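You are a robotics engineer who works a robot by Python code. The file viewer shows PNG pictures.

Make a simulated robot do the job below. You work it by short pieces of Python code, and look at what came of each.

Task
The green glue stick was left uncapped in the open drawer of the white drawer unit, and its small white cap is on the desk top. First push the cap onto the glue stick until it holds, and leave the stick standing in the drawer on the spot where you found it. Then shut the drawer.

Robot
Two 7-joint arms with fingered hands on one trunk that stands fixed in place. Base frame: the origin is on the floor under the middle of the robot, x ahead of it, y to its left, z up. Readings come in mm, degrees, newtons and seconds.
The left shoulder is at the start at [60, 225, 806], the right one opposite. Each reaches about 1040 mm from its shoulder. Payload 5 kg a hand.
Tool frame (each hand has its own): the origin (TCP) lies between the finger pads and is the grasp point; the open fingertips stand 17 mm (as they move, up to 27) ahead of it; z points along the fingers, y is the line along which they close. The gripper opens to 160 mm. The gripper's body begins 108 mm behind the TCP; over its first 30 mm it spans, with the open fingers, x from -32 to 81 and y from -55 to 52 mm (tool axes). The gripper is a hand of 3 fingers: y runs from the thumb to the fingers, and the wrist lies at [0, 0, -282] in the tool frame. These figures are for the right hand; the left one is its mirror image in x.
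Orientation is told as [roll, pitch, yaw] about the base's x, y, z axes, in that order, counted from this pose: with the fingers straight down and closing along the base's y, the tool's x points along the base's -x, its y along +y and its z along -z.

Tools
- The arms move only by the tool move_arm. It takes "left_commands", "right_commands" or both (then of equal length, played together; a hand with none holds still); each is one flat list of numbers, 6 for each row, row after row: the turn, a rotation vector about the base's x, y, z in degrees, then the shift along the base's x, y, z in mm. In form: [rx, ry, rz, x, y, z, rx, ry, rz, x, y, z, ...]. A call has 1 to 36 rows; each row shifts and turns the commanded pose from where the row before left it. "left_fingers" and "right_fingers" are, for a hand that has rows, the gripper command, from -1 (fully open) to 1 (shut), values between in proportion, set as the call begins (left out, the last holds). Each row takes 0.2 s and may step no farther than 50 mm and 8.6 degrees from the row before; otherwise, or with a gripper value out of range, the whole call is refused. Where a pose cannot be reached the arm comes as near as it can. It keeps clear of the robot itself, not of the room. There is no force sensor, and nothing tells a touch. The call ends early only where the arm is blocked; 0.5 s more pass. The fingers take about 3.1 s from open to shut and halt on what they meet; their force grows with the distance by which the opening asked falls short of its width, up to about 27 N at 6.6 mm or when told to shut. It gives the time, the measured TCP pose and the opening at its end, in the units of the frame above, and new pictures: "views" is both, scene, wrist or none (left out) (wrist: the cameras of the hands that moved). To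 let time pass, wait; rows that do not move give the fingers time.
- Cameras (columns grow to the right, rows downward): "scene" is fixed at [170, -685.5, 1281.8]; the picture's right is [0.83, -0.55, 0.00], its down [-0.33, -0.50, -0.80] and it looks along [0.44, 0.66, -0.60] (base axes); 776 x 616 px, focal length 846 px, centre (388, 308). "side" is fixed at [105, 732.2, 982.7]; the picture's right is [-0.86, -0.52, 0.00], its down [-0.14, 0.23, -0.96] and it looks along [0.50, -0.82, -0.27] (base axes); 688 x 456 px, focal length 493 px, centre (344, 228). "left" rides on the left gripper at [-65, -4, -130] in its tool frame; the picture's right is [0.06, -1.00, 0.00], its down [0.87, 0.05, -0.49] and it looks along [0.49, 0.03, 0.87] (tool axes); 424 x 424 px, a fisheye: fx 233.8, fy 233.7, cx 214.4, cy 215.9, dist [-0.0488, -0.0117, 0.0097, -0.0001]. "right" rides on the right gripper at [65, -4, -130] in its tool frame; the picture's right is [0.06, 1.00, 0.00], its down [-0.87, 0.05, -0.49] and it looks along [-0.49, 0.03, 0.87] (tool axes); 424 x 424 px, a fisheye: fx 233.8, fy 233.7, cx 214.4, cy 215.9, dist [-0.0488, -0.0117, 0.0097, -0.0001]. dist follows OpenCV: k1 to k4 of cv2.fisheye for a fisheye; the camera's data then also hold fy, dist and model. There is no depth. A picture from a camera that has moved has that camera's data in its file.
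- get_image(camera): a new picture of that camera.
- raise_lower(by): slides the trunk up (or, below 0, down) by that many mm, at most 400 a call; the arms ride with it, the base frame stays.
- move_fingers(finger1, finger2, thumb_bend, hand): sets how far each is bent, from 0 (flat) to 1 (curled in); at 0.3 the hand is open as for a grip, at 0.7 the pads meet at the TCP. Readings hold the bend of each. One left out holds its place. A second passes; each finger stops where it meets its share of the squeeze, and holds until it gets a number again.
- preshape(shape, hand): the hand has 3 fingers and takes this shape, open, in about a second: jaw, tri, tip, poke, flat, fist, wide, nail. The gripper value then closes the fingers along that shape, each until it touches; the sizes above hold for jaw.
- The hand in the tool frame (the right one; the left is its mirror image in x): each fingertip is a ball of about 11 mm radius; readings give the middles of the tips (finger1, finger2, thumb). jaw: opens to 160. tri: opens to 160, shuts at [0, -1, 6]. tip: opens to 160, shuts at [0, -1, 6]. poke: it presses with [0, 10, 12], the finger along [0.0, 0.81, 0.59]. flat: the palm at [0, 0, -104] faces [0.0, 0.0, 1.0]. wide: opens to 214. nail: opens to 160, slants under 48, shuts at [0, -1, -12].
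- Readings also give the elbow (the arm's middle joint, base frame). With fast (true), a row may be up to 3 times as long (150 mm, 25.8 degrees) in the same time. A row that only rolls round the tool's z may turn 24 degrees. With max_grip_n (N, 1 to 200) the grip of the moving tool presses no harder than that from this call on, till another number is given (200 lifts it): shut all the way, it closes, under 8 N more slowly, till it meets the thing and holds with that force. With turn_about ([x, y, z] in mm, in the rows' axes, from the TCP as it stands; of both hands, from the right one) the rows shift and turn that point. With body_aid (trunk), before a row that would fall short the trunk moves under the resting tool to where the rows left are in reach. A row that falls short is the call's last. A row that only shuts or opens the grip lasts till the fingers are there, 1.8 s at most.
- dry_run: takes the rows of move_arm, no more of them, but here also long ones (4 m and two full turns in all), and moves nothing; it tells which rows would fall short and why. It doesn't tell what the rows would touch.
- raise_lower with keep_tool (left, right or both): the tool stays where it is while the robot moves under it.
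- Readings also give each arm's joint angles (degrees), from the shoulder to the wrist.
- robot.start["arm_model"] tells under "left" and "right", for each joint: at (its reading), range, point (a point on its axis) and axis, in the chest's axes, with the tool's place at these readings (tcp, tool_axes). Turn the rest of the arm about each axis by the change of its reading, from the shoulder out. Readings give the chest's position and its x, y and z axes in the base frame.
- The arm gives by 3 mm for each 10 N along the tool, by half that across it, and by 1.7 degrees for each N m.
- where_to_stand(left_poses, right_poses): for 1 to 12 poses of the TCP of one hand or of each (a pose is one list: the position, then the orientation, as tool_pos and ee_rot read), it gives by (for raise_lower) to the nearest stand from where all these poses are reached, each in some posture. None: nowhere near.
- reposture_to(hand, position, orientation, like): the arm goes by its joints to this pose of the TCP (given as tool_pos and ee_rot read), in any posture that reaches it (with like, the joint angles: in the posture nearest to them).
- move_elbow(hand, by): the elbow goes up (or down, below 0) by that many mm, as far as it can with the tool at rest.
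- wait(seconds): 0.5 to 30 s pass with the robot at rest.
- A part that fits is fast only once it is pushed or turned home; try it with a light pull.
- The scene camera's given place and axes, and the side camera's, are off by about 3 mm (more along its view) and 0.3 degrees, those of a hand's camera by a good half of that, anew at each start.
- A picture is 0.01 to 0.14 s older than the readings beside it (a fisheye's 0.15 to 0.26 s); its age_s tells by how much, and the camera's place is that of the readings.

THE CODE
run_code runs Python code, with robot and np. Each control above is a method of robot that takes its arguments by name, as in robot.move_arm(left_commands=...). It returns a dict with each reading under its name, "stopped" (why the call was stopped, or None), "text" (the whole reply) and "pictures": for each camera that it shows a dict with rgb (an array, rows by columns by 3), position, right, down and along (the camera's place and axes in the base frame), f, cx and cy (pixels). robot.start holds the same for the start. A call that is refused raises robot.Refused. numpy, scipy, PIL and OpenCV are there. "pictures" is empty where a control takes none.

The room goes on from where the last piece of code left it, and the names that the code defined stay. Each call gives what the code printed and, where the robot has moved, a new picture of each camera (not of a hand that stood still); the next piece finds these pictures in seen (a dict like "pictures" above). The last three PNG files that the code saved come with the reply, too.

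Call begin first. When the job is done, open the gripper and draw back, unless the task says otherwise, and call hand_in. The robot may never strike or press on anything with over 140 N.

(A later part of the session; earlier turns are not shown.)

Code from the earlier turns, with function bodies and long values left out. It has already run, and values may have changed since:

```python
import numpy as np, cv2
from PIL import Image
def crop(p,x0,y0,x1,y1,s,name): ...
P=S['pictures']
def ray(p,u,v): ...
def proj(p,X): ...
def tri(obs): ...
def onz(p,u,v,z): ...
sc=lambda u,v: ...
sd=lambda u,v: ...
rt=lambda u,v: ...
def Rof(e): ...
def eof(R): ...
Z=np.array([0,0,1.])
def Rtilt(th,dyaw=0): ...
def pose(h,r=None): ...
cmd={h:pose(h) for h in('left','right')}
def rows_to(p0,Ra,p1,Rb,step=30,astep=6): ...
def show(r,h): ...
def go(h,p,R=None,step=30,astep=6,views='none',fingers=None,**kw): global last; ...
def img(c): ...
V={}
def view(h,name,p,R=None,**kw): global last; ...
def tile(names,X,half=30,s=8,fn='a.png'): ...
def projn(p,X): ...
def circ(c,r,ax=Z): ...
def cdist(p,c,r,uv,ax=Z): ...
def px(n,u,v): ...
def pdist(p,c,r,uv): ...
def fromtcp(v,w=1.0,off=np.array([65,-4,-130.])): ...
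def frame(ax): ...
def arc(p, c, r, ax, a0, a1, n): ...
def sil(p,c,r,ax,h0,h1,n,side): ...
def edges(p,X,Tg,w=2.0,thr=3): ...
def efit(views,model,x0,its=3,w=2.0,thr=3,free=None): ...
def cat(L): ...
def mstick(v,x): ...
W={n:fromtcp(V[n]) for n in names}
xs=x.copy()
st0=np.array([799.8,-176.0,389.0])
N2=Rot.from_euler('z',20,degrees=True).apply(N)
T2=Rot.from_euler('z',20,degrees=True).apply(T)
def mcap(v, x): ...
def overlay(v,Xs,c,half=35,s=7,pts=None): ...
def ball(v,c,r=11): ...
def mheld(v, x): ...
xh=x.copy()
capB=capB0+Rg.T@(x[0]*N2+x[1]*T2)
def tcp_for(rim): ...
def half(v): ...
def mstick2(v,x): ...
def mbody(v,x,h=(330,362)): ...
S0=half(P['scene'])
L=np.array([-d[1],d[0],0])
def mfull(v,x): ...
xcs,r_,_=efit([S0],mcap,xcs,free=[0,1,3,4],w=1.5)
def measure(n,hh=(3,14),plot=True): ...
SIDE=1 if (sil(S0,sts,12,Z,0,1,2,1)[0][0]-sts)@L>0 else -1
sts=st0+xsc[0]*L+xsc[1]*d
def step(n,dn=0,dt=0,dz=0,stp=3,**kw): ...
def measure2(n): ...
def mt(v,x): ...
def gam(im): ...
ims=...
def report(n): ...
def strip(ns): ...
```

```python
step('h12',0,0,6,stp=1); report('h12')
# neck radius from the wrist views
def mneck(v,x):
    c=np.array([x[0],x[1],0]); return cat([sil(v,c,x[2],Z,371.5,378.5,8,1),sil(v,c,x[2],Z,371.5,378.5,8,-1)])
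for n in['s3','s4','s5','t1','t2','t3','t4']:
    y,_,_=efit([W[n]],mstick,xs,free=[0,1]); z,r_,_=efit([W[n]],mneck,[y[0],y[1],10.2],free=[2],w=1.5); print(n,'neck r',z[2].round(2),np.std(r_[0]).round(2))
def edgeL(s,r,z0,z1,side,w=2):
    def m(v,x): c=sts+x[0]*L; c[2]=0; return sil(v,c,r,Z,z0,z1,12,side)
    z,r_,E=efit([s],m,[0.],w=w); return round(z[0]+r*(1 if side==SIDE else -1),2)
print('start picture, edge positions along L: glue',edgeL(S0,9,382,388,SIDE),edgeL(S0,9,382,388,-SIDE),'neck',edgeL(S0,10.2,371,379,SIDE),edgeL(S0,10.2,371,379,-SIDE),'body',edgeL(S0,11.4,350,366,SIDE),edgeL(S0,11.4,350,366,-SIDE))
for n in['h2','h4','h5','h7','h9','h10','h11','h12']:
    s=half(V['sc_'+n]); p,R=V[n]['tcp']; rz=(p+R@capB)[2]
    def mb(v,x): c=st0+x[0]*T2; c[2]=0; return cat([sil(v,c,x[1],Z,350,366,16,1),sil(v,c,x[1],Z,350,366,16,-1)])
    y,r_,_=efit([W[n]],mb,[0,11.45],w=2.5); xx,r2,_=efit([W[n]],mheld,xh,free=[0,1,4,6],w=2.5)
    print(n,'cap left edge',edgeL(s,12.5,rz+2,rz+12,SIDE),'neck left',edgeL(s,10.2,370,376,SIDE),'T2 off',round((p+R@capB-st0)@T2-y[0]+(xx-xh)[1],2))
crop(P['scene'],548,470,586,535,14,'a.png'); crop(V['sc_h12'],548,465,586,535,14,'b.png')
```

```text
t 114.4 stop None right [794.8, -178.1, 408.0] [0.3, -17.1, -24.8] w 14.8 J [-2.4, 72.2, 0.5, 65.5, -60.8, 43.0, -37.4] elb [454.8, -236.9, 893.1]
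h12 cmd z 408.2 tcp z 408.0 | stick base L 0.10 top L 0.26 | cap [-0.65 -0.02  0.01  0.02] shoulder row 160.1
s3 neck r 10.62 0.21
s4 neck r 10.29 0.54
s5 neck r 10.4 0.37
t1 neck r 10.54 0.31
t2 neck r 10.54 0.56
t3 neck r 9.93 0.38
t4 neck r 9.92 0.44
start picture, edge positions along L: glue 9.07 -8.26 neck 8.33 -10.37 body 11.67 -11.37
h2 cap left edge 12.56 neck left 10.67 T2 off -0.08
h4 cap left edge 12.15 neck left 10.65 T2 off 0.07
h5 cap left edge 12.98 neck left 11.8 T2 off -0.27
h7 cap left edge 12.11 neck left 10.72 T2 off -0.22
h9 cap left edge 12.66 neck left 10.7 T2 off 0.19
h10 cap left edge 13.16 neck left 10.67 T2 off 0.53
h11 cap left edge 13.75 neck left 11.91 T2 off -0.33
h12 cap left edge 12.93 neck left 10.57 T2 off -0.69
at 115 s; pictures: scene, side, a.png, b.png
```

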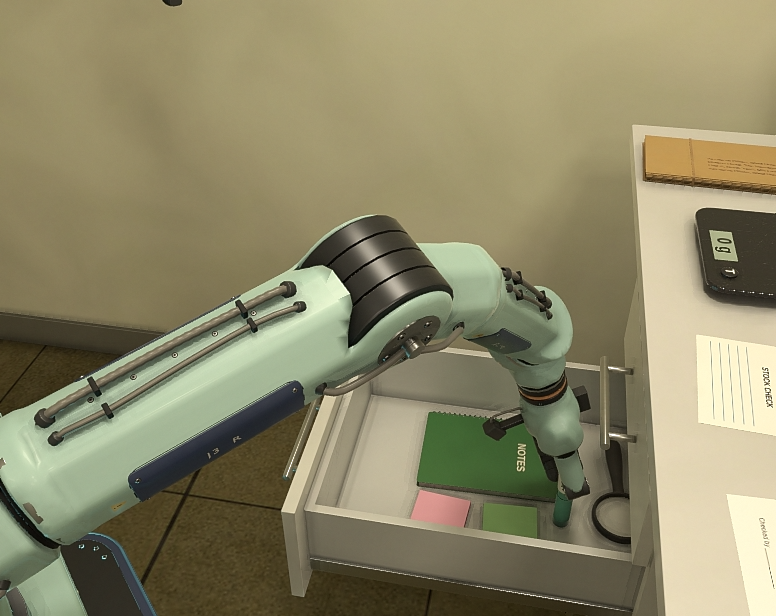

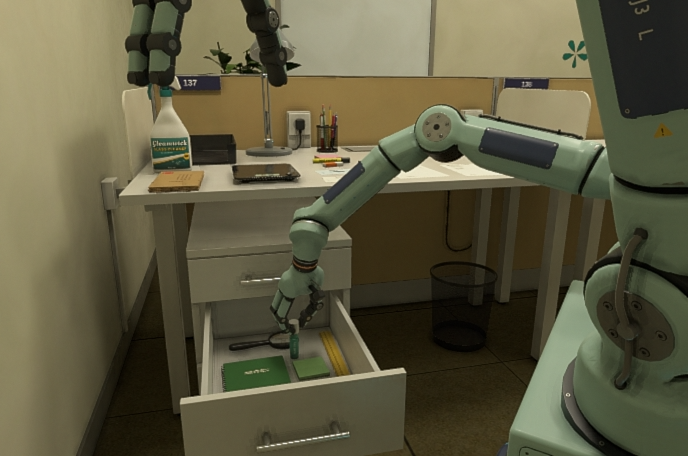

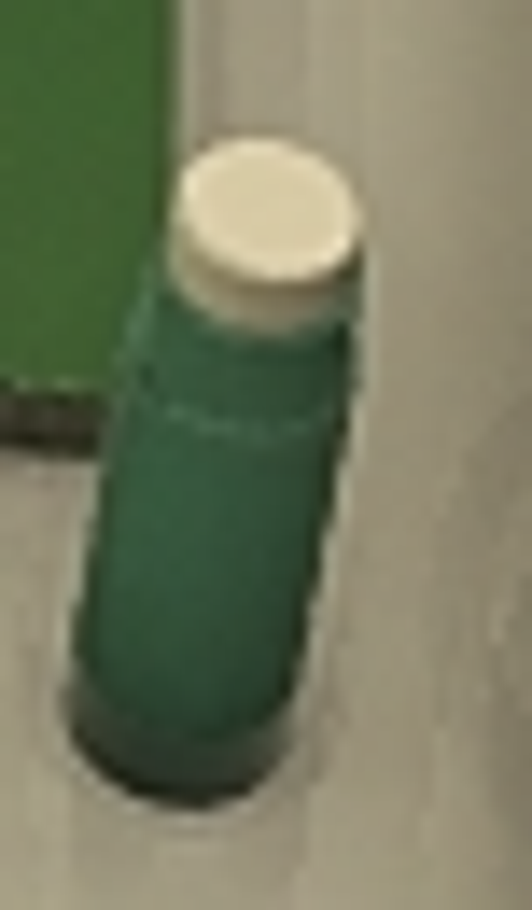

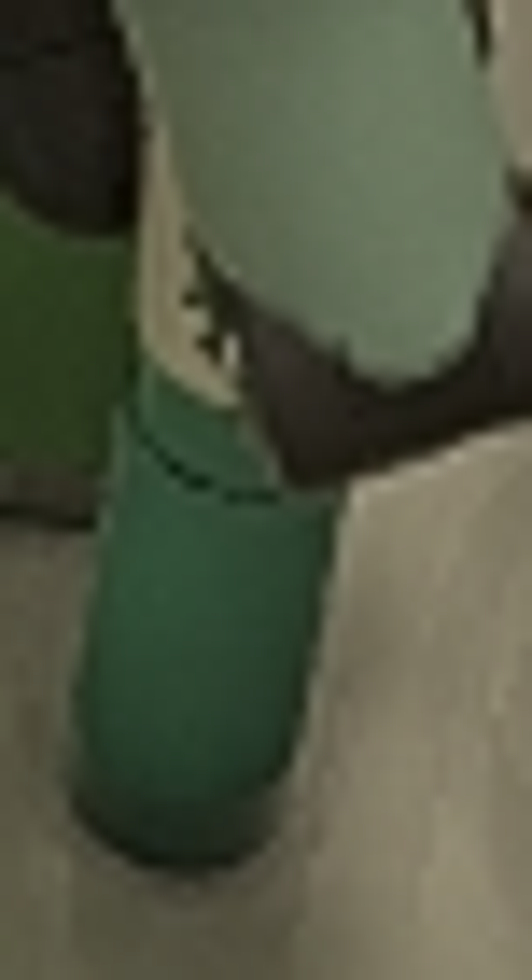

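```python
print('xh',xh.round(3))
for n in['g4','h1','h2','h3','h4','h9','h10','h12']:
    s=half(V['sc_'+n]); p,R=V[n]['tcp']; rim=p+R@capB
    dd=rim-s['position']; dd[2]=0; dd/=np.linalg.norm(dd); LL=np.array([-dd[1],dd[0],0])
    def m(v,x): return sil(v,rim+(sts-st0)+x[0]*LL,12.5,Z+x[1]*LL,1.5,17,24,SIDE)
    z,r_,E=efit([s],m,[0.,0],w=2.5,its=4)
    xx,r2,_=efit([W[n]],mheld,xh,free=[0,1,4,6],w=2.5)
    print(n,'scene lean toward L deg %.1f res %.2f'%(np.degrees(z[1]),np.std(r_[0])),'wrist: h %.2f lean T2 %.1f'%(xx[4],np.degrees(xx[6])))
# the same model on the cap while it stood on the desk
for n in['d0','d1','d2','d3','d4','g0','g1']:
    def m(v,x):
        b=np.array([x[0],x[1],749.0]); ax=Z+x[3]*T2
        return cat([arc(v,b+x[2]*ax,xh[3],ax,85,275,30),arc(v,b,xh[3],ax,-88,20,24)])
    xx,r2,_=efit([W[n]],m,[793,-268,29,0],w=2.5); print(n,'desk: h %.2f lean T2 %.1f'%(xx[2],np.degrees(xx[3])),np.std(r2[0]).round(2))
def m(v,x): return sil(v,np.array([xcs[0],xcs[1],749.6])+x[0]*L,12.6,Z+x[1]*L,1.5,22,24,SIDE)
z,r_,E=efit([S0],m,[0.,0],w=2.5,its=4); print('desk scene lean',np.degrees(z[1]))
```

```text
xh [ 7.9400e-01 -3.0500e-01  0.0000e+00  1.2278e+01  2.9491e+01  0.0000e+00
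  2.9000e-02]
g4 scene lean toward L deg 8.9 res 0.88 wrist: h 29.46 lean T2 1.2
h1 scene lean toward L deg 5.8 res 0.04 wrist: h 29.55 lean T2 0.1
h2 scene lean toward L deg 3.9 res 0.08 wrist: h 29.78 lean T2 0.9
h3 scene lean toward L deg 5.9 res 0.00 wrist: h 32.10 lean T2 -1.7
h4 scene lean toward L deg 2.1 res 0.08 wrist: h 29.30 lean T2 2.1
h9 scene lean toward L deg 1.3 res 0.16 wrist: h 29.43 lean T2 3.0
h10 scene lean toward L deg 2.9 res 0.10 wrist: h 29.74 lean T2 2.7
h12 scene lean toward L deg 5.6 res 0.00 wrist: h 29.50 lean T2 2.8
d0 desk: h 29.59 lean T2 -0.6 0.18
d1 desk: h 29.80 lean T2 0.3 0.17
d2 desk: h 29.32 lean T2 -1.0 0.17
d3 desk: h 29.90 lean T2 -0.2 0.15
d4 desk: h 29.59 lean T2 0.0 0.4
g0 desk: h 30.04 lean T2 -2.0 0.84
g1 desk: h 27.95 lean T2 3.9 1.09
desk scene lean 0.02894738806560825
at 115 s; pictures: none, as the robot has not moved
```

```python
step('h13',-0.2,0.4,-2.7,stp=1); report('h13')
r=robot.move_arm(right_commands=[0.]*6*2,right_fingers=1,max_grip_n=4); robot.wait(seconds=0.7)
step('h14',0,0,0,fingers=0.6); last=robot.wait(seconds=1); step('h14'); report('h14')
strip(['h12','h13','h14'])
crop(V['sd_h14'],264,300,324,365,12,'c.png')
```

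```text
t 115.8 stop None right [797.2, -178.0, 405.9] [0.3, -17.1, -24.8] w 14.8 J [-2.4, 72.5, 0.5, 65.3, -60.8, 42.9, -37.4] elb [453.4, -238.4, 892.9]
h13 cmd z 405.5 tcp z 405.9 | stick base L 0.09 top L 0.28 | cap [-0.65  0.04  0.08  0.02] shoulder row 161.3
t 119.5 stop None right [797.4, -177.7, 404.7] [0.3, -17.1, -24.8] w 30.9 J [-2.4, 72.7, 0.5, 65.0, -60.7, 42.9, -37.4] elb [451.5, -236.5, 889.4]
t 121.6 stop None right [797.4, -177.7, 404.8] [0.3, -17.1, -24.8] w 30.9 J [-2.4, 72.7, 0.5, 65.0, -60.7, 42.9, -37.4] elb [451.5, -236.5, 889.4]
h14 cmd z 405.5 tcp z 404.8 | stick base L 0.22 top L -0.03 | cap [ 3.58 -0.98  4.48  0.01] shoulder row 145.7
at 122 s; pictures: scene, right, side, a.png, b.png, c.png
```

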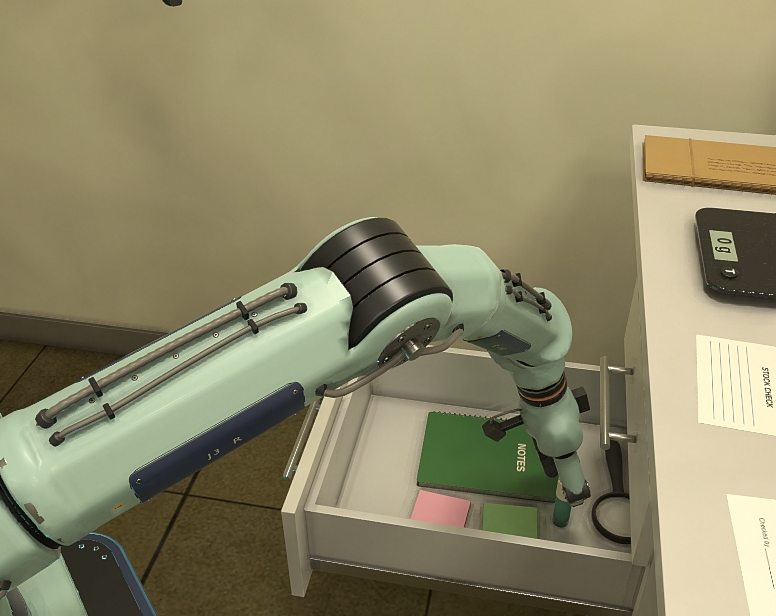

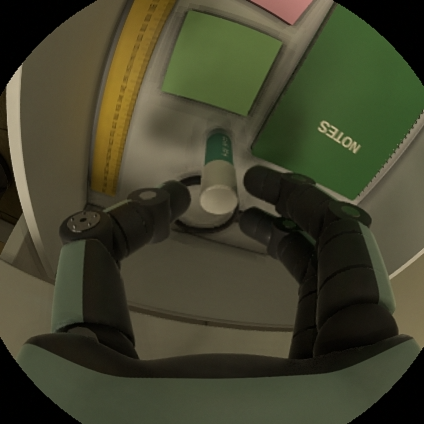

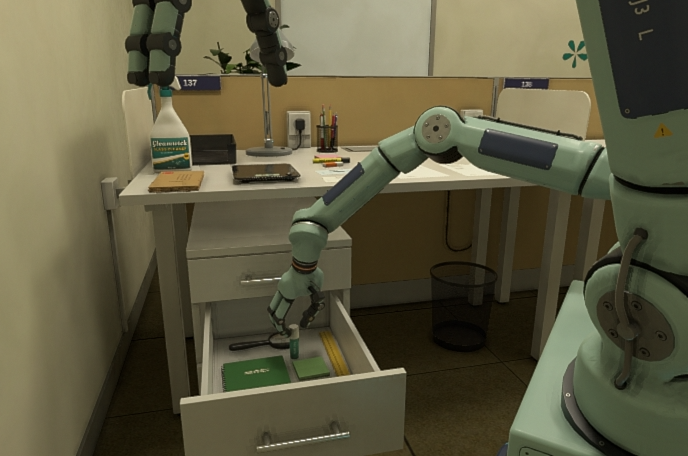

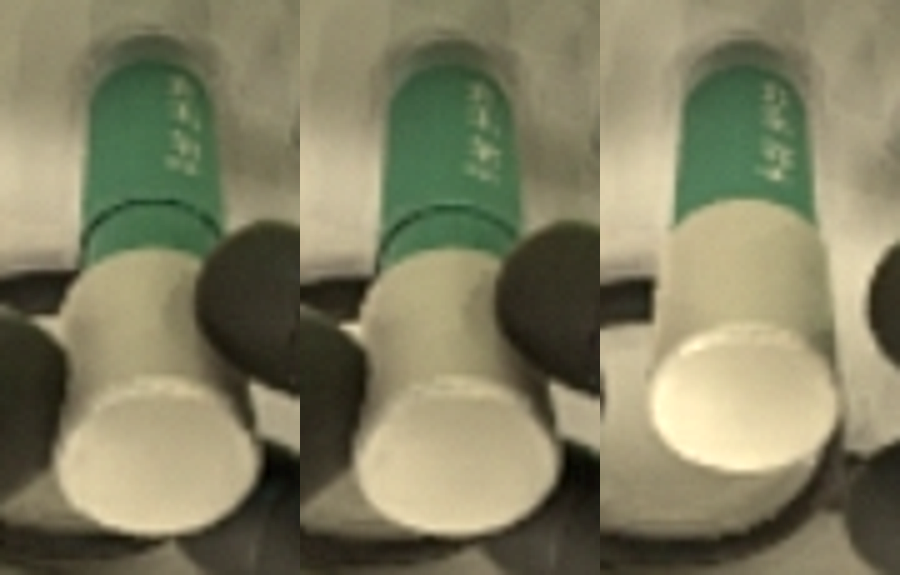

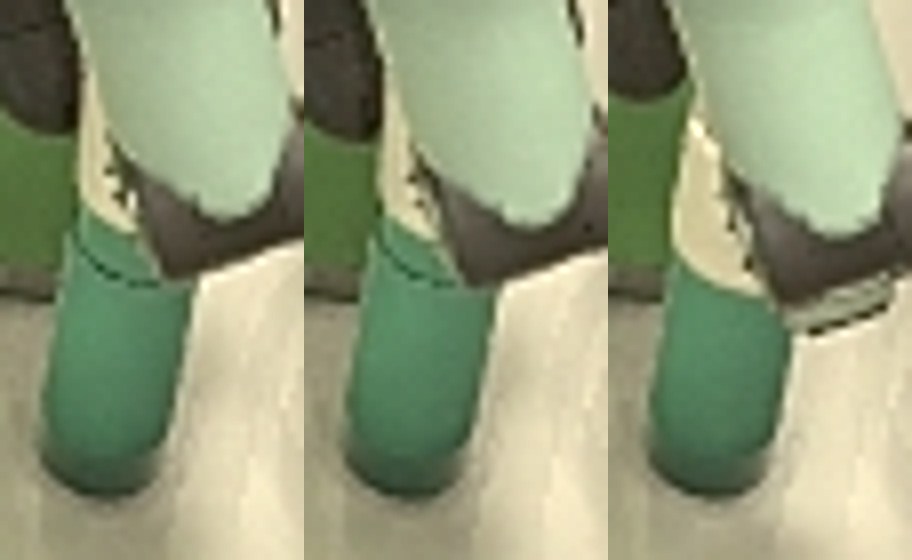

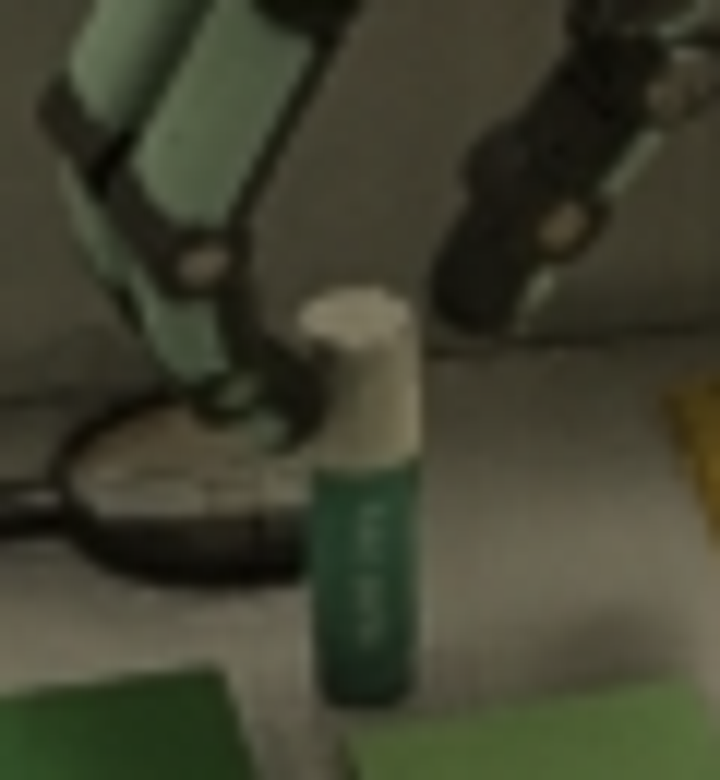

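```python
pk=cmd['right'][0].copy()
def mon(v,x):
    b=np.array([x[0],x[1],x[2]])
    return cat([arc(v,b+29.3*Z,xh[3],Z,85,275,30),arc(v,b,xh[3],Z,-75,75,24)])
def capz(n):
    v=W[n]=fromtcp(V[n])
    def mk(v,x):
        c=np.array([x[0],x[1],0]); return cat([sil(v,c,11.45,Z,330,355,12,1),sil(v,c,11.45,Z,330,355,12,-1),arc(v,c+KZ*Z,11.45,Z,-50,50,14)])
    y,r_,_=efit([v],mk,xs[:2],w=2)
    z,r2,_=efit([v],mon,[y[0],y[1],371],free=[2],w=3,its=4)
    print(n,'stick',y.round(1),'rim z %.2f'%z[2],np.std(r_[0]).round(2),np.std(r2[0]).round(2)); return y,z,mk
# height of the body's lower edge (top of the knob) from the earlier views
def mk0(v,x): return arc(v,np.array([xs[0],xs[1],x[0]]),11.45,Z,-50,50,14)
KZ=efit([W[n] for n in['s2','s3','s4','t2','t3','t4','t5','t6']],mk0,[323.],w=2.5)[0][0]; print('KZ',KZ)
y,z,mk=capz('h14')
i1=overlay(W['h14'],[(mon(W['h14'],z)[0],(255,0,0)),(mk(W['h14'],y)[0],(255,255,0))],st0-20*Z,half=55,s=6)
step('k0',0,0,25,stp=8); step('k1',70,0,0,stp=15); y,z,mk=capz('k1')
i2=overlay(W['k1'],[(mon(W['k1'],z)[0],(255,0,0)),(mk(W['k1'],y)[0],(255,255,0))],st0-20*Z,half=55,s=6)
Image.fromarray(np.hstack([i1,i2])).save('a.png')
Image.fromarray(np.hstack([gam(np.array(Image.fromarray(q['rgb'][465:535,548:586]).resize((38*12,70*12),Image.BICUBIC))) for q in [P['scene'],V['sc_k1']]])).save('b.png')
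```

```text
KZ 323.6407228904733
h14 stick [ 800.1 -176.1] rim z 369.83 0.22 0.76
t 123.6 stop None right [796.0, -178.1, 431.1] [0.3, -17.2, -24.8] w 31.0 J [-3.0, 69.8, 0.7, 66.9, -60.3, 44.2, -38.4] elb [446.8, -239.4, 911.4]
t 125.9 stop None right [732.4, -148.1, 431.4] [0.3, -17.2, -24.8] w 31.0 J [-8.6, 64.0, -3.2, 83.8, -65.2, 35.9, -21.0] elb [431.8, -221.8, 959.7]
k1 stick [ 799.7 -175.6] rim z 369.59 0.25 0.45
at 127 s; pictures: scene, right, side, a.png, b.png
```

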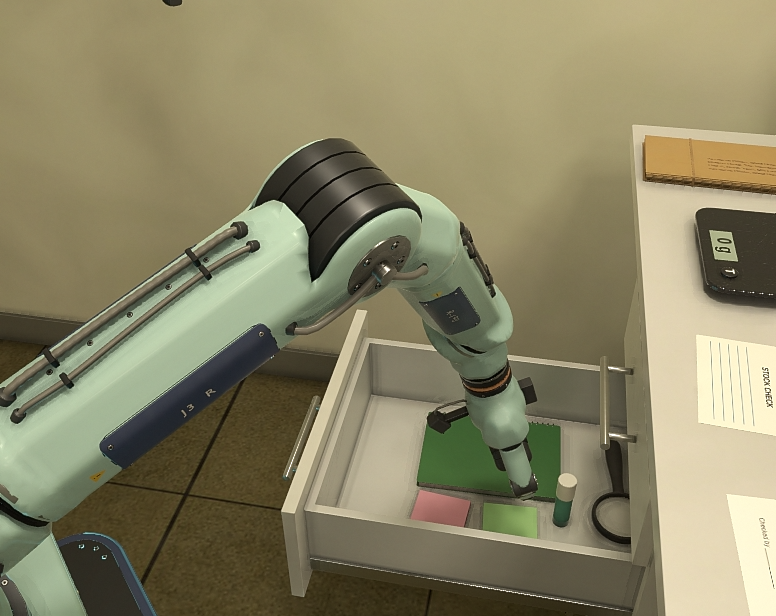

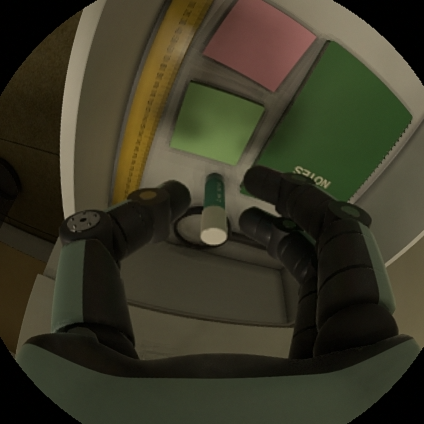

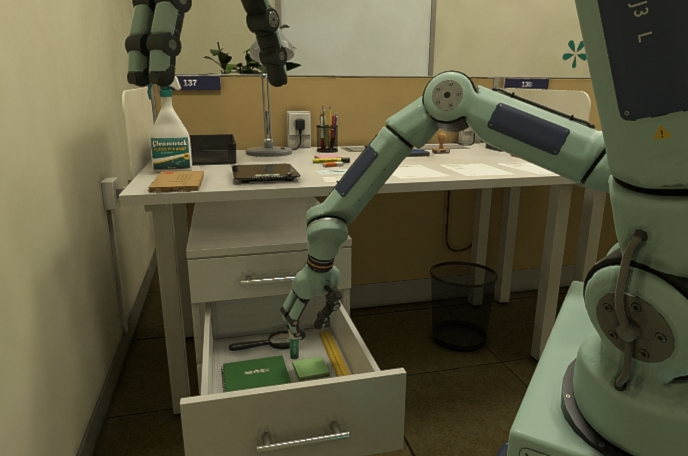

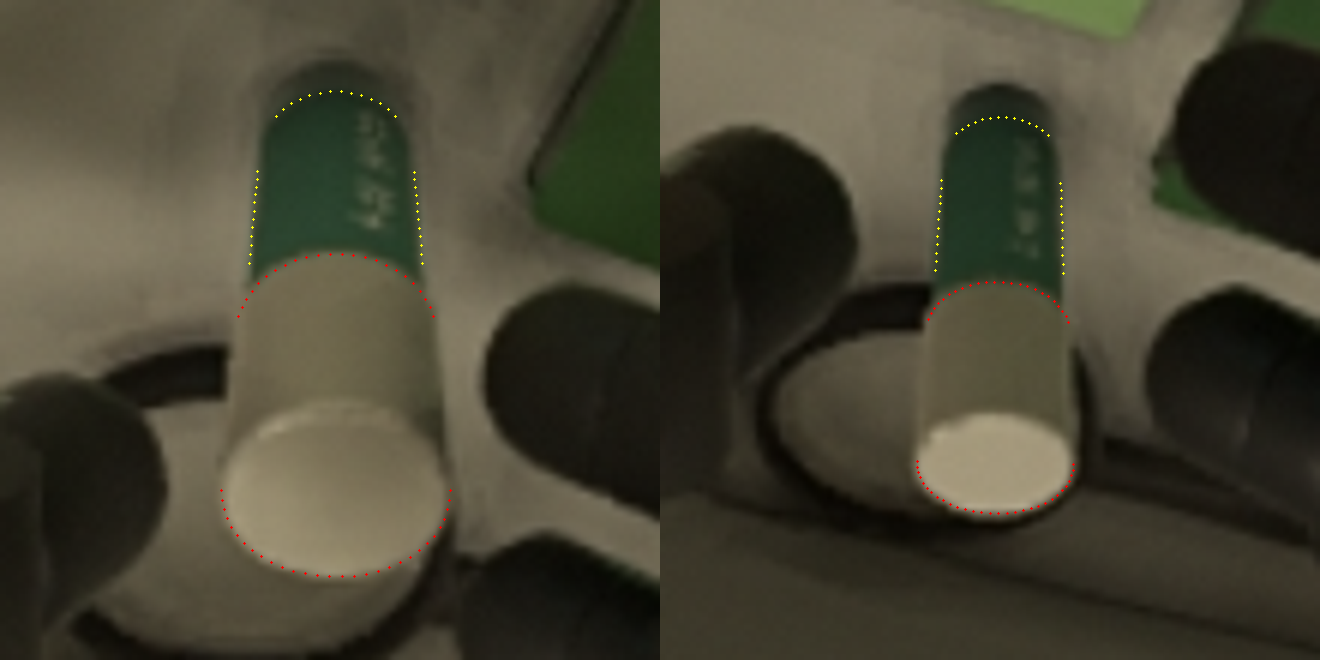

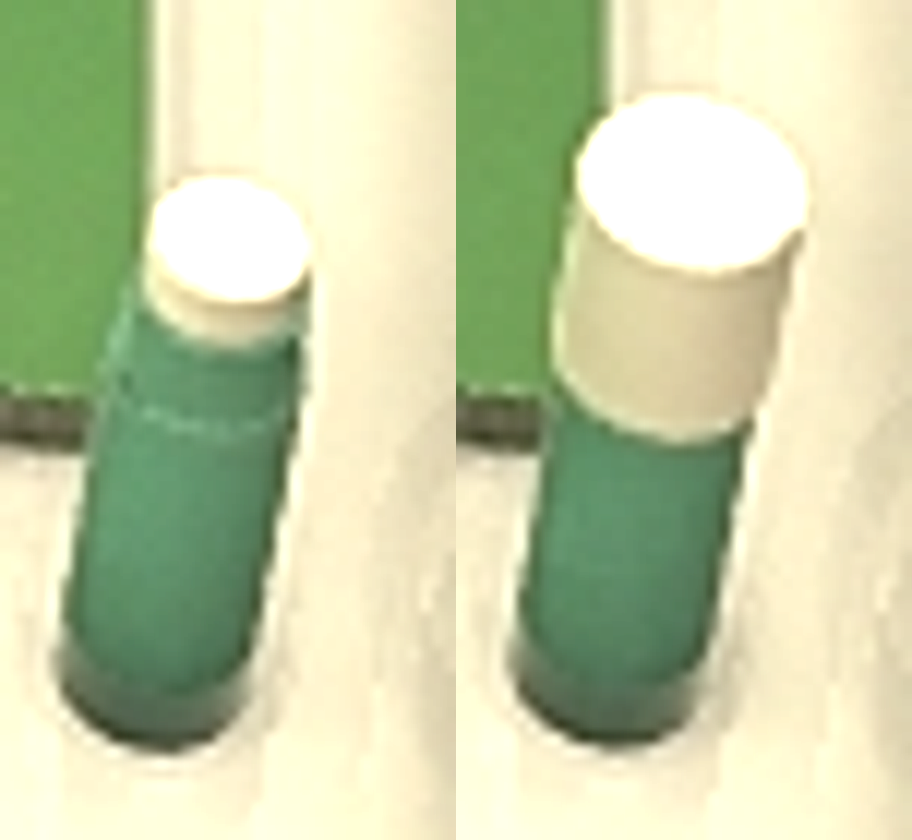

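```python
go('right',pk+25*Z,step=15,fingers=0.55)
go('right',pk-10*Z+0.3*N2-0.3*T2,step=5)
step('m0'); y,z,mk=capz('m0'); p,R=pose('right'); print('grip offset N2,T2',((p+R@capB-np.r_[y,0])@N2).round(2),((p+R@capB-np.r_[y,0])@T2).round(2))
r=robot.move_arm(right_commands=[0.]*6*12,right_fingers=1,max_grip_n=5); robot.wait(seconds=1.5)
step('m1'); report('m1'); print(last['right_fingertips'])
strip(['h14','m0','m1'])
```

```text
t 128.0 stop None right [797.9, -177.5, 429.6] [0.2, -16.9, -24.8] w 34.4 J [-2.6, 70.0, 1.5, 66.4, -61.0, 45.2, -38.7] elb [450.5, -240.0, 905.3]
t 130.1 stop None right [796.9, -178.3, 394.6] [0.3, -17.2, -24.7] w 34.4 J [-2.0, 73.6, 0.6, 64.5, -61.3, 42.6, -37.1] elb [455.7, -236.9, 881.7]
t 130.3 stop None right [796.9, -178.2, 394.8] [0.3, -17.2, -24.7] w 34.4 J [-2.0, 73.5, 0.6, 64.5, -61.3, 42.6, -37.1] elb [455.7, -236.9, 881.7]
m0 stick [ 799.9 -175.5] rim z 369.60 0.49 0.64
grip offset N2,T2 -0.22 -0.35
t 136.1 stop None right [796.9, -178.1, 395.0] [0.3, -17.2, -24.7] w 12.3 J [-2.0, 73.5, 0.6, 64.5, -61.3, 42.6, -37.1] elb [455.7, -236.9, 881.7]
m1 cmd z 395.5 tcp z 395.0 | stick base L -0.51 top L -0.55 | cap [ 0.98 -0.19 -0.21  0.01] shoulder row 145.7
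[[15.5, 19.4, 6.7], [-14.6, 19.4, 6.6], [0.0, -19.7, 4.7]]
at 137 s; pictures: scene, right, side, a.png, b.png
```

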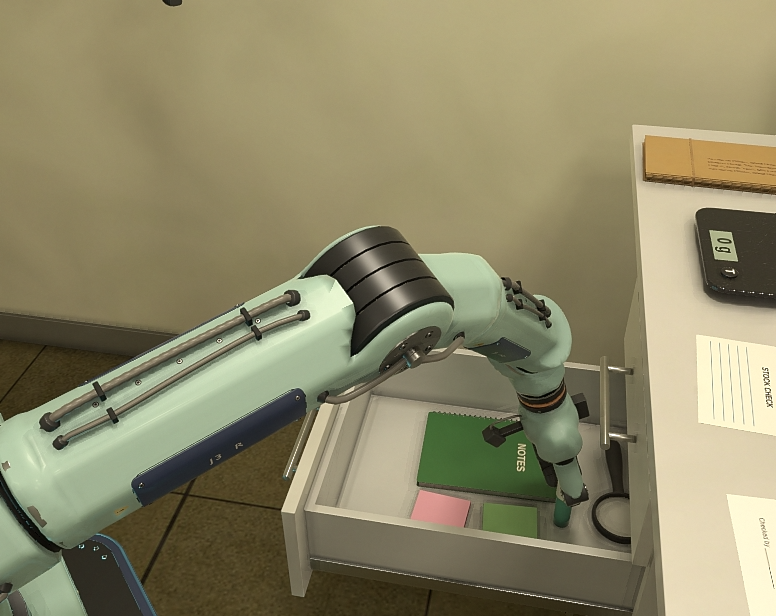

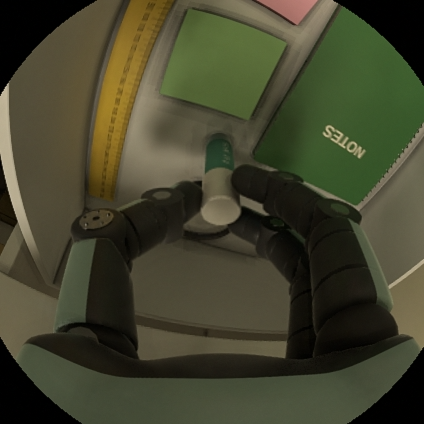

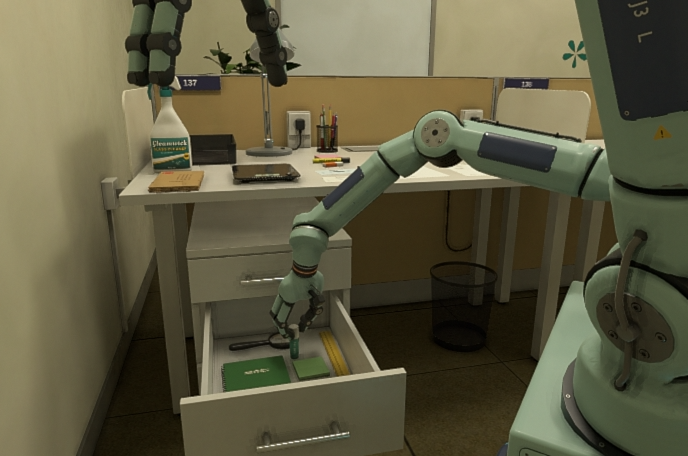

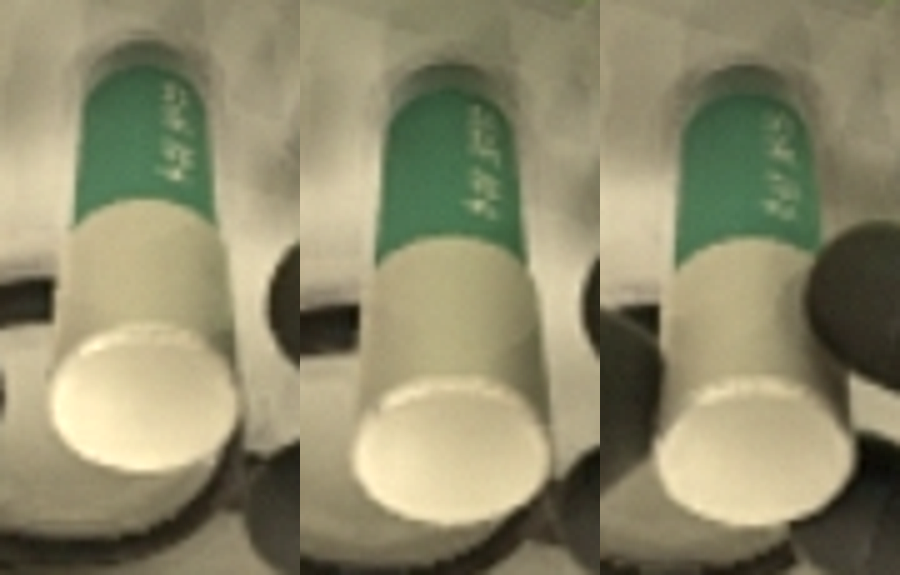

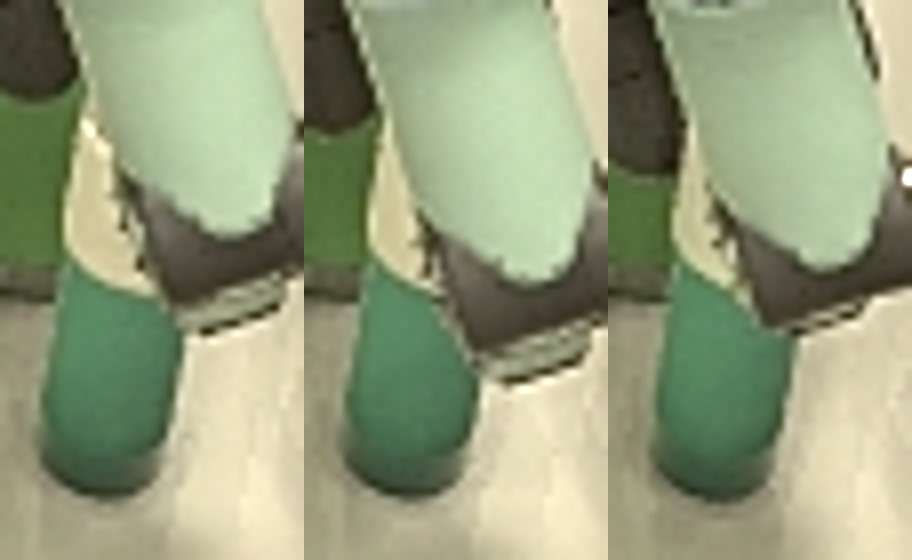

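```python
r=robot.move_arm(right_commands=[0.]*6*6,right_fingers=1,max_grip_n=25); robot.wait(seconds=1)
step('m2'); report('m2'); print(last['right_fingertips']); pm=cmd['right'][0].copy()
step('m3',0.3,0,-5,stp=1); report('m3')
step('m4',0.3,0,-4,stp=1); report('m4'); print(last['right_fingertips'])
strip(['m1','m2','m3','m4'])
```

```text
t 139.5 stop None right [797.0, -178.1, 394.8] [0.3, -17.2, -24.7] w 13.6 J [-2.0, 73.5, 0.6, 64.5, -61.3, 42.6, -37.1] elb [455.7, -236.9, 881.7]
m2 cmd z 395.5 tcp z 394.8 | stick base L -4.36 top L 1.20 | cap [ 0.19  0.21 -0.33  0.04] shoulder row 145.8
[[14.9, 17.7, 6.9], [-15.7, 17.8, 6.2], [-0.1, -16.6, 4.2]]
t 141.7 stop None right [797.0, -179.1, 393.1] [0.4, -17.3, -24.7] w 13.8 J [-2.0, 73.8, 0.6, 64.3, -61.3, 42.4, -36.9] elb [457.3, -239.0, 882.4]
m3 cmd z 390.5 tcp z 393.1 | stick base L -3.51 top L 0.69 | cap [-0.1  -0.12  0.36  0.05] shoulder row 146.4
t 143.7 stop None right [796.9, -178.9, 392.8] [0.4, -17.5, -24.8] w 13.9 J [-2.0, 73.8, 0.5, 64.4, -61.3, 42.1, -36.7] elb [457.3, -239.0, 882.4]
m4 cmd z 386.5 tcp z 392.8 | stick base L -3.44 top L 0.74 | cap [-0.32 -0.08  0.43  0.05] shoulder row 146.4
[[14.8, 18.2, 6.3], [-15.2, 17.6, 5.9], [-0.1, -16.6, 4.2]]
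at 145 s; pictures: scene, side, a.png, b.png
```

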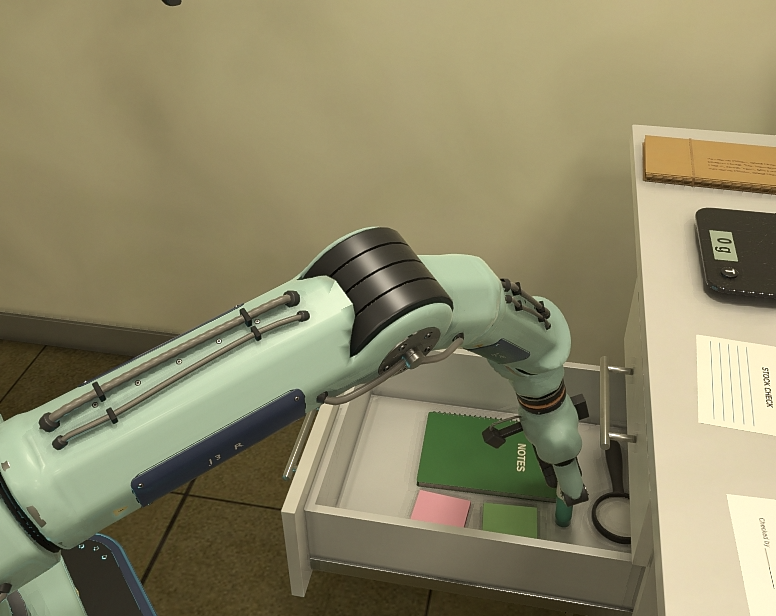

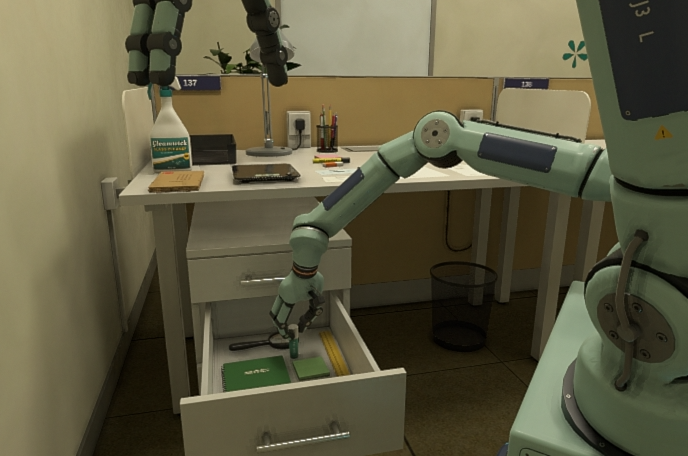

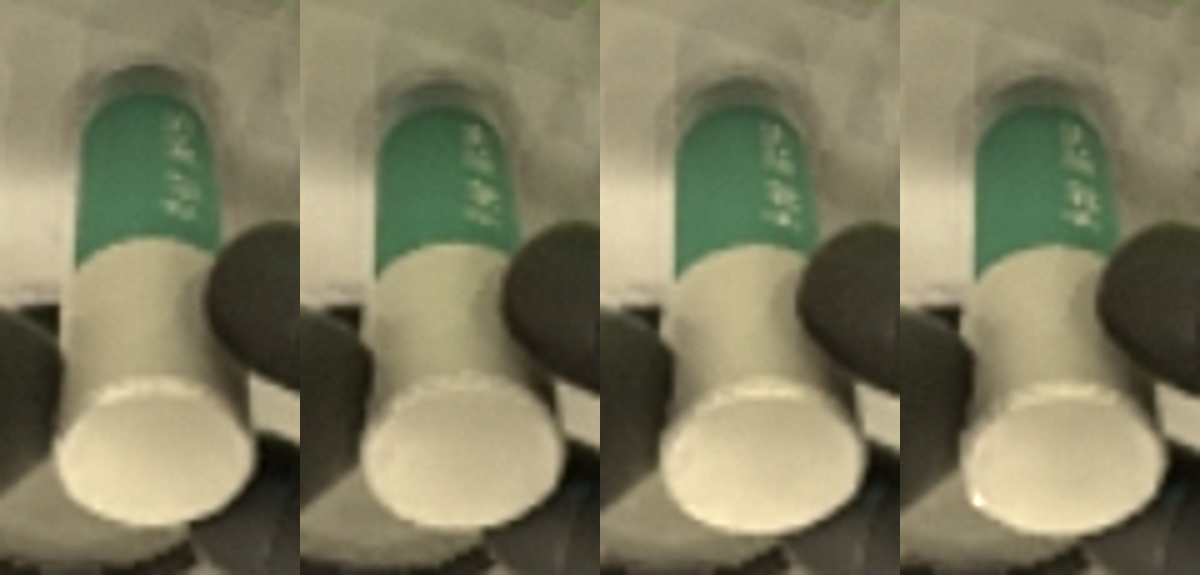

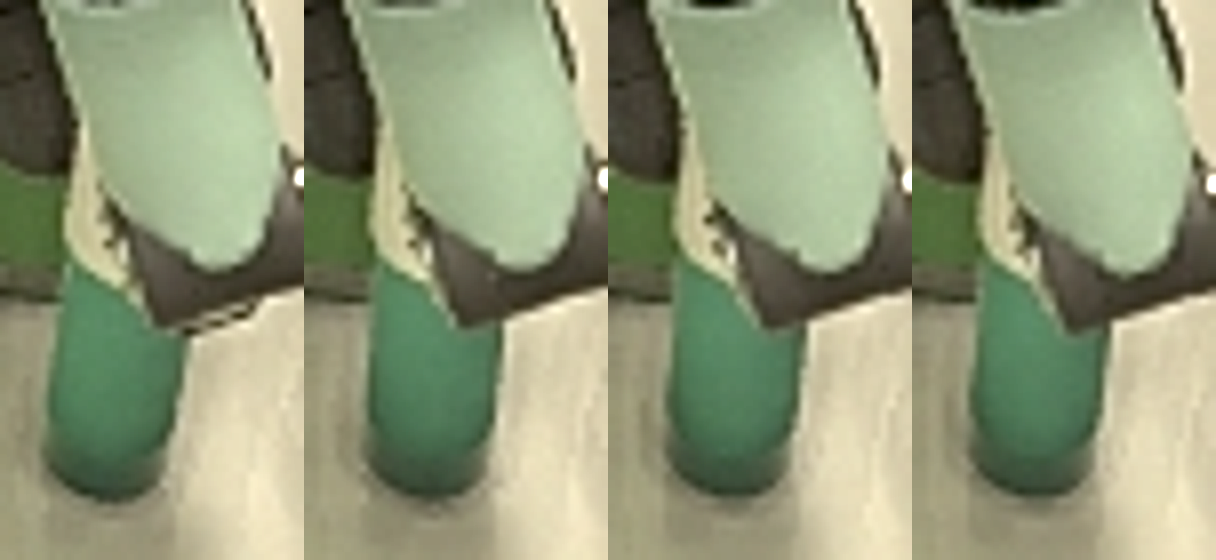

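```python
step('m5',0,0,8,stp=1.5); report('m5')
step('m6',0,0,6,stp=1.5); report('m6')
robot.wait(seconds=2); step('m7'); report('m7')
strip(['m4','m5','m6','m7'])
```

```text
t 146.2 stop None right [796.1, -176.6, 394.5] [0.3, -17.1, -24.9] w 13.5 J [-2.1, 73.5, 0.5, 64.7, -61.2, 42.3, -36.8] elb [458.0, -234.7, 883.1]
m5 cmd z 394.5 tcp z 394.5 | stick base L -3.09 top L 0.68 | cap [-0.01 -0.01 -0.1   0.03] shoulder row 145.7
t 148.0 stop None right [797.4, -178.7, 399.6] [0.3, -17.1, -24.9] w 13.8 J [-2.2, 72.8, 0.5, 65.1, -61.1, 42.6, -37.1] elb [454.3, -236.3, 884.2]
m6 cmd z 400.5 tcp z 399.4 | stick base L -4.27 top L 0.02 | cap [ 0.03  0.18 -0.18  0.03] shoulder row 142.7
t 151.1 stop None right [797.3, -178.6, 399.3] [0.3, -17.1, -24.9] w 13.8 J [-2.2, 72.9, 0.5, 65.1, -61.1, 42.6, -37.1] elb [454.3, -236.3, 884.2]
m7 cmd z 400.5 tcp z 399.3 | stick base L -4.47 top L 0.38 | cap [ 0.04  0.25 -0.21  0.03] shoulder row 141.5
at 152 s; pictures: scene, right, side, a.png, b.png
```

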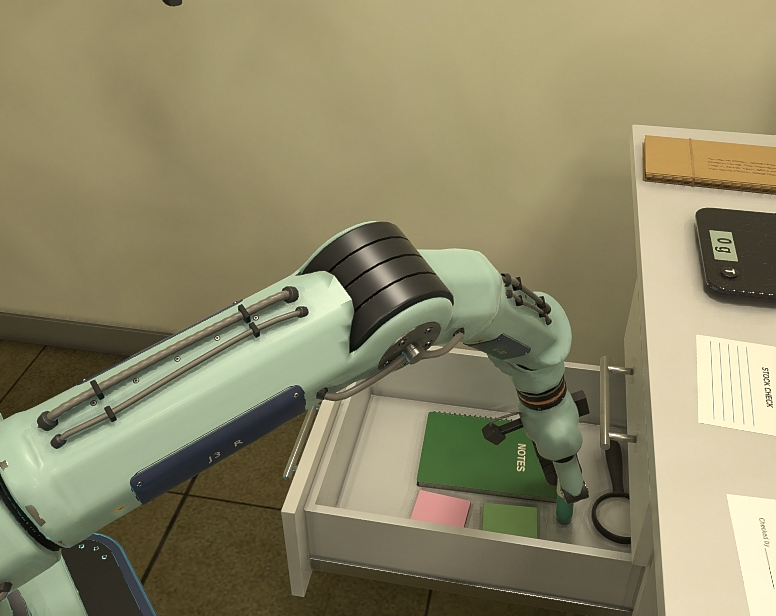

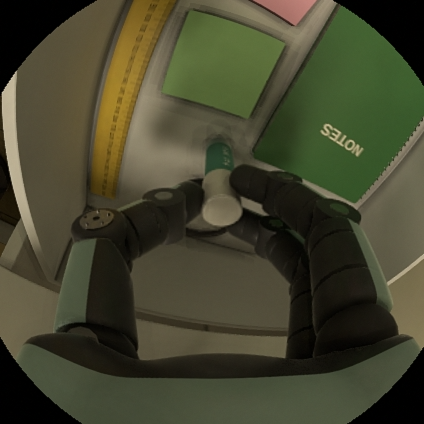

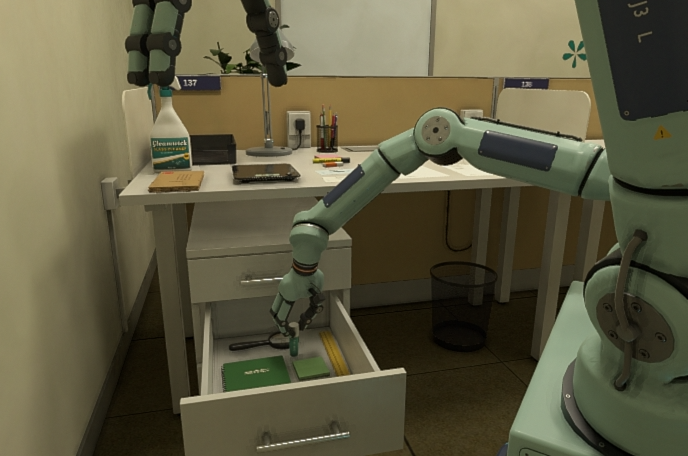

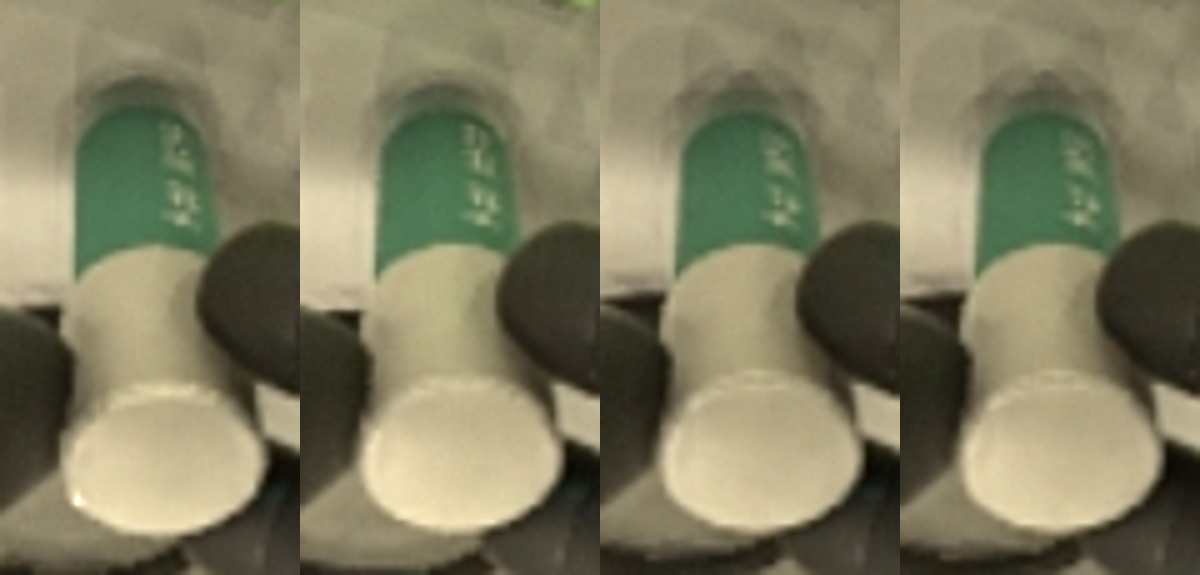

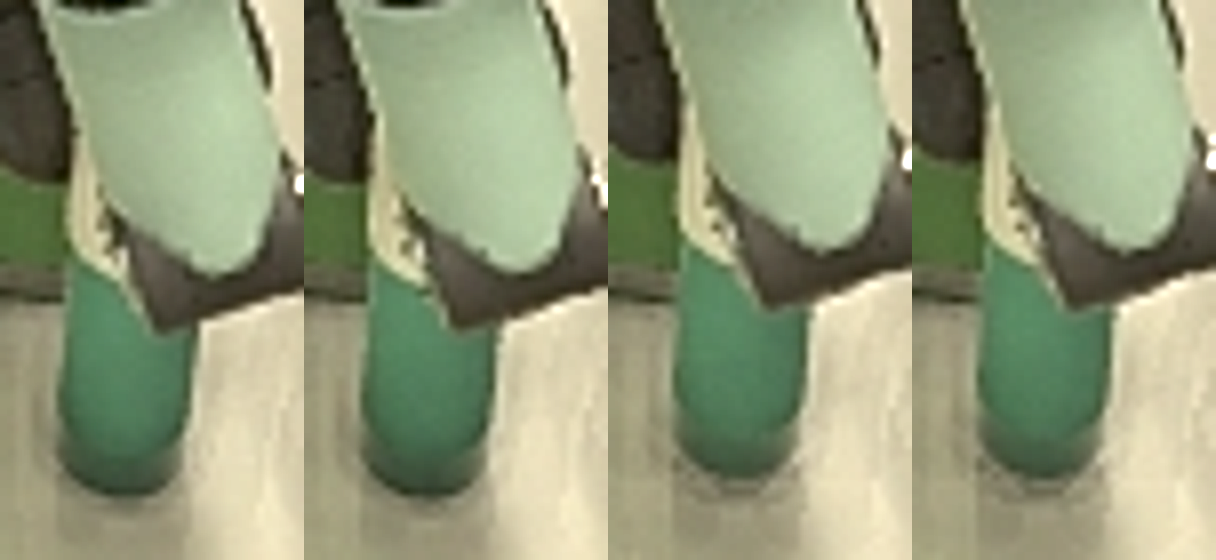

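```python
v=W['m7']
def mw(v,x):
    c=st0+x[0]*T2-3*N2; c[2]=318; ax=Z+x[1]*T2+0.05*N2; return cat([sil(v,c,11.45,ax,14,46,20,1),sil(v,c,11.45,ax,14,46,20,-1)])
y,r_,_=efit([v],mw,[-2,0.03],w=2.5); print('foot T2 %.2f lean T2 %.1f deg'%(y[0],np.degrees(y[1])),np.std(r_[0]))
fN=(-4.2-y[0]*(T2@L))/(N2@L); print('foot N2',fN)
step('n0',-fN,-y[0],0,stp=1.5); report('n0')
step('n1',0,0,-7,stp=1); report('n1')
r=robot.move_arm(right_commands=[0.]*6*4,right_fingers=1,max_grip_n=4); robot.wait(seconds=1)
step('n2'); report('n2')
strip(['m7','n0','n1','n2'])
```

```text
foot T2 -0.74 lean T2 1.2 deg 0.4341291755222701
foot N2 -4.316756183698808
t 152.8 stop None right [792.1, -176.2, 400.6] [0.3, -17.1, -25.0] w 13.8 J [-2.6, 72.5, 0.2, 66.3, -61.2, 42.1, -36.0] elb [454.7, -237.0, 891.4]
n0 cmd z 400.5 tcp z 400.7 | stick base L -0.15 top L 4.58 | cap [ 0.    0.05 -0.19  0.03] shoulder row 142.1
t 155.5 stop None right [793.1, -175.4, 394.1] [0.3, -17.2, -25.0] w 13.9 J [-2.5, 73.3, 0.1, 65.6, -61.2, 41.8, -35.9] elb [456.9, -235.5, 882.2]
n1 cmd z 393.5 tcp z 394.1 | stick base L 0.87 top L 4.29 | cap [0.09 0.44 0.18 0.02] shoulder row 145.8
t 158.7 stop None right [792.5, -175.4, 393.8] [0.3, -17.2, -24.9] w 13.4 J [-2.5, 73.1, 0.0, 65.9, -61.3, 41.5, -35.6] elb [455.9, -238.6, 882.9]
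n2 cmd z 393.5 tcp z 393.8 | stick base L 1.27 top L 3.73 | cap [ 0.11  0.59  0.09 -0.02] shoulder row 145.7
at 160 s; pictures: scene, right, side, a.png, b.png
```

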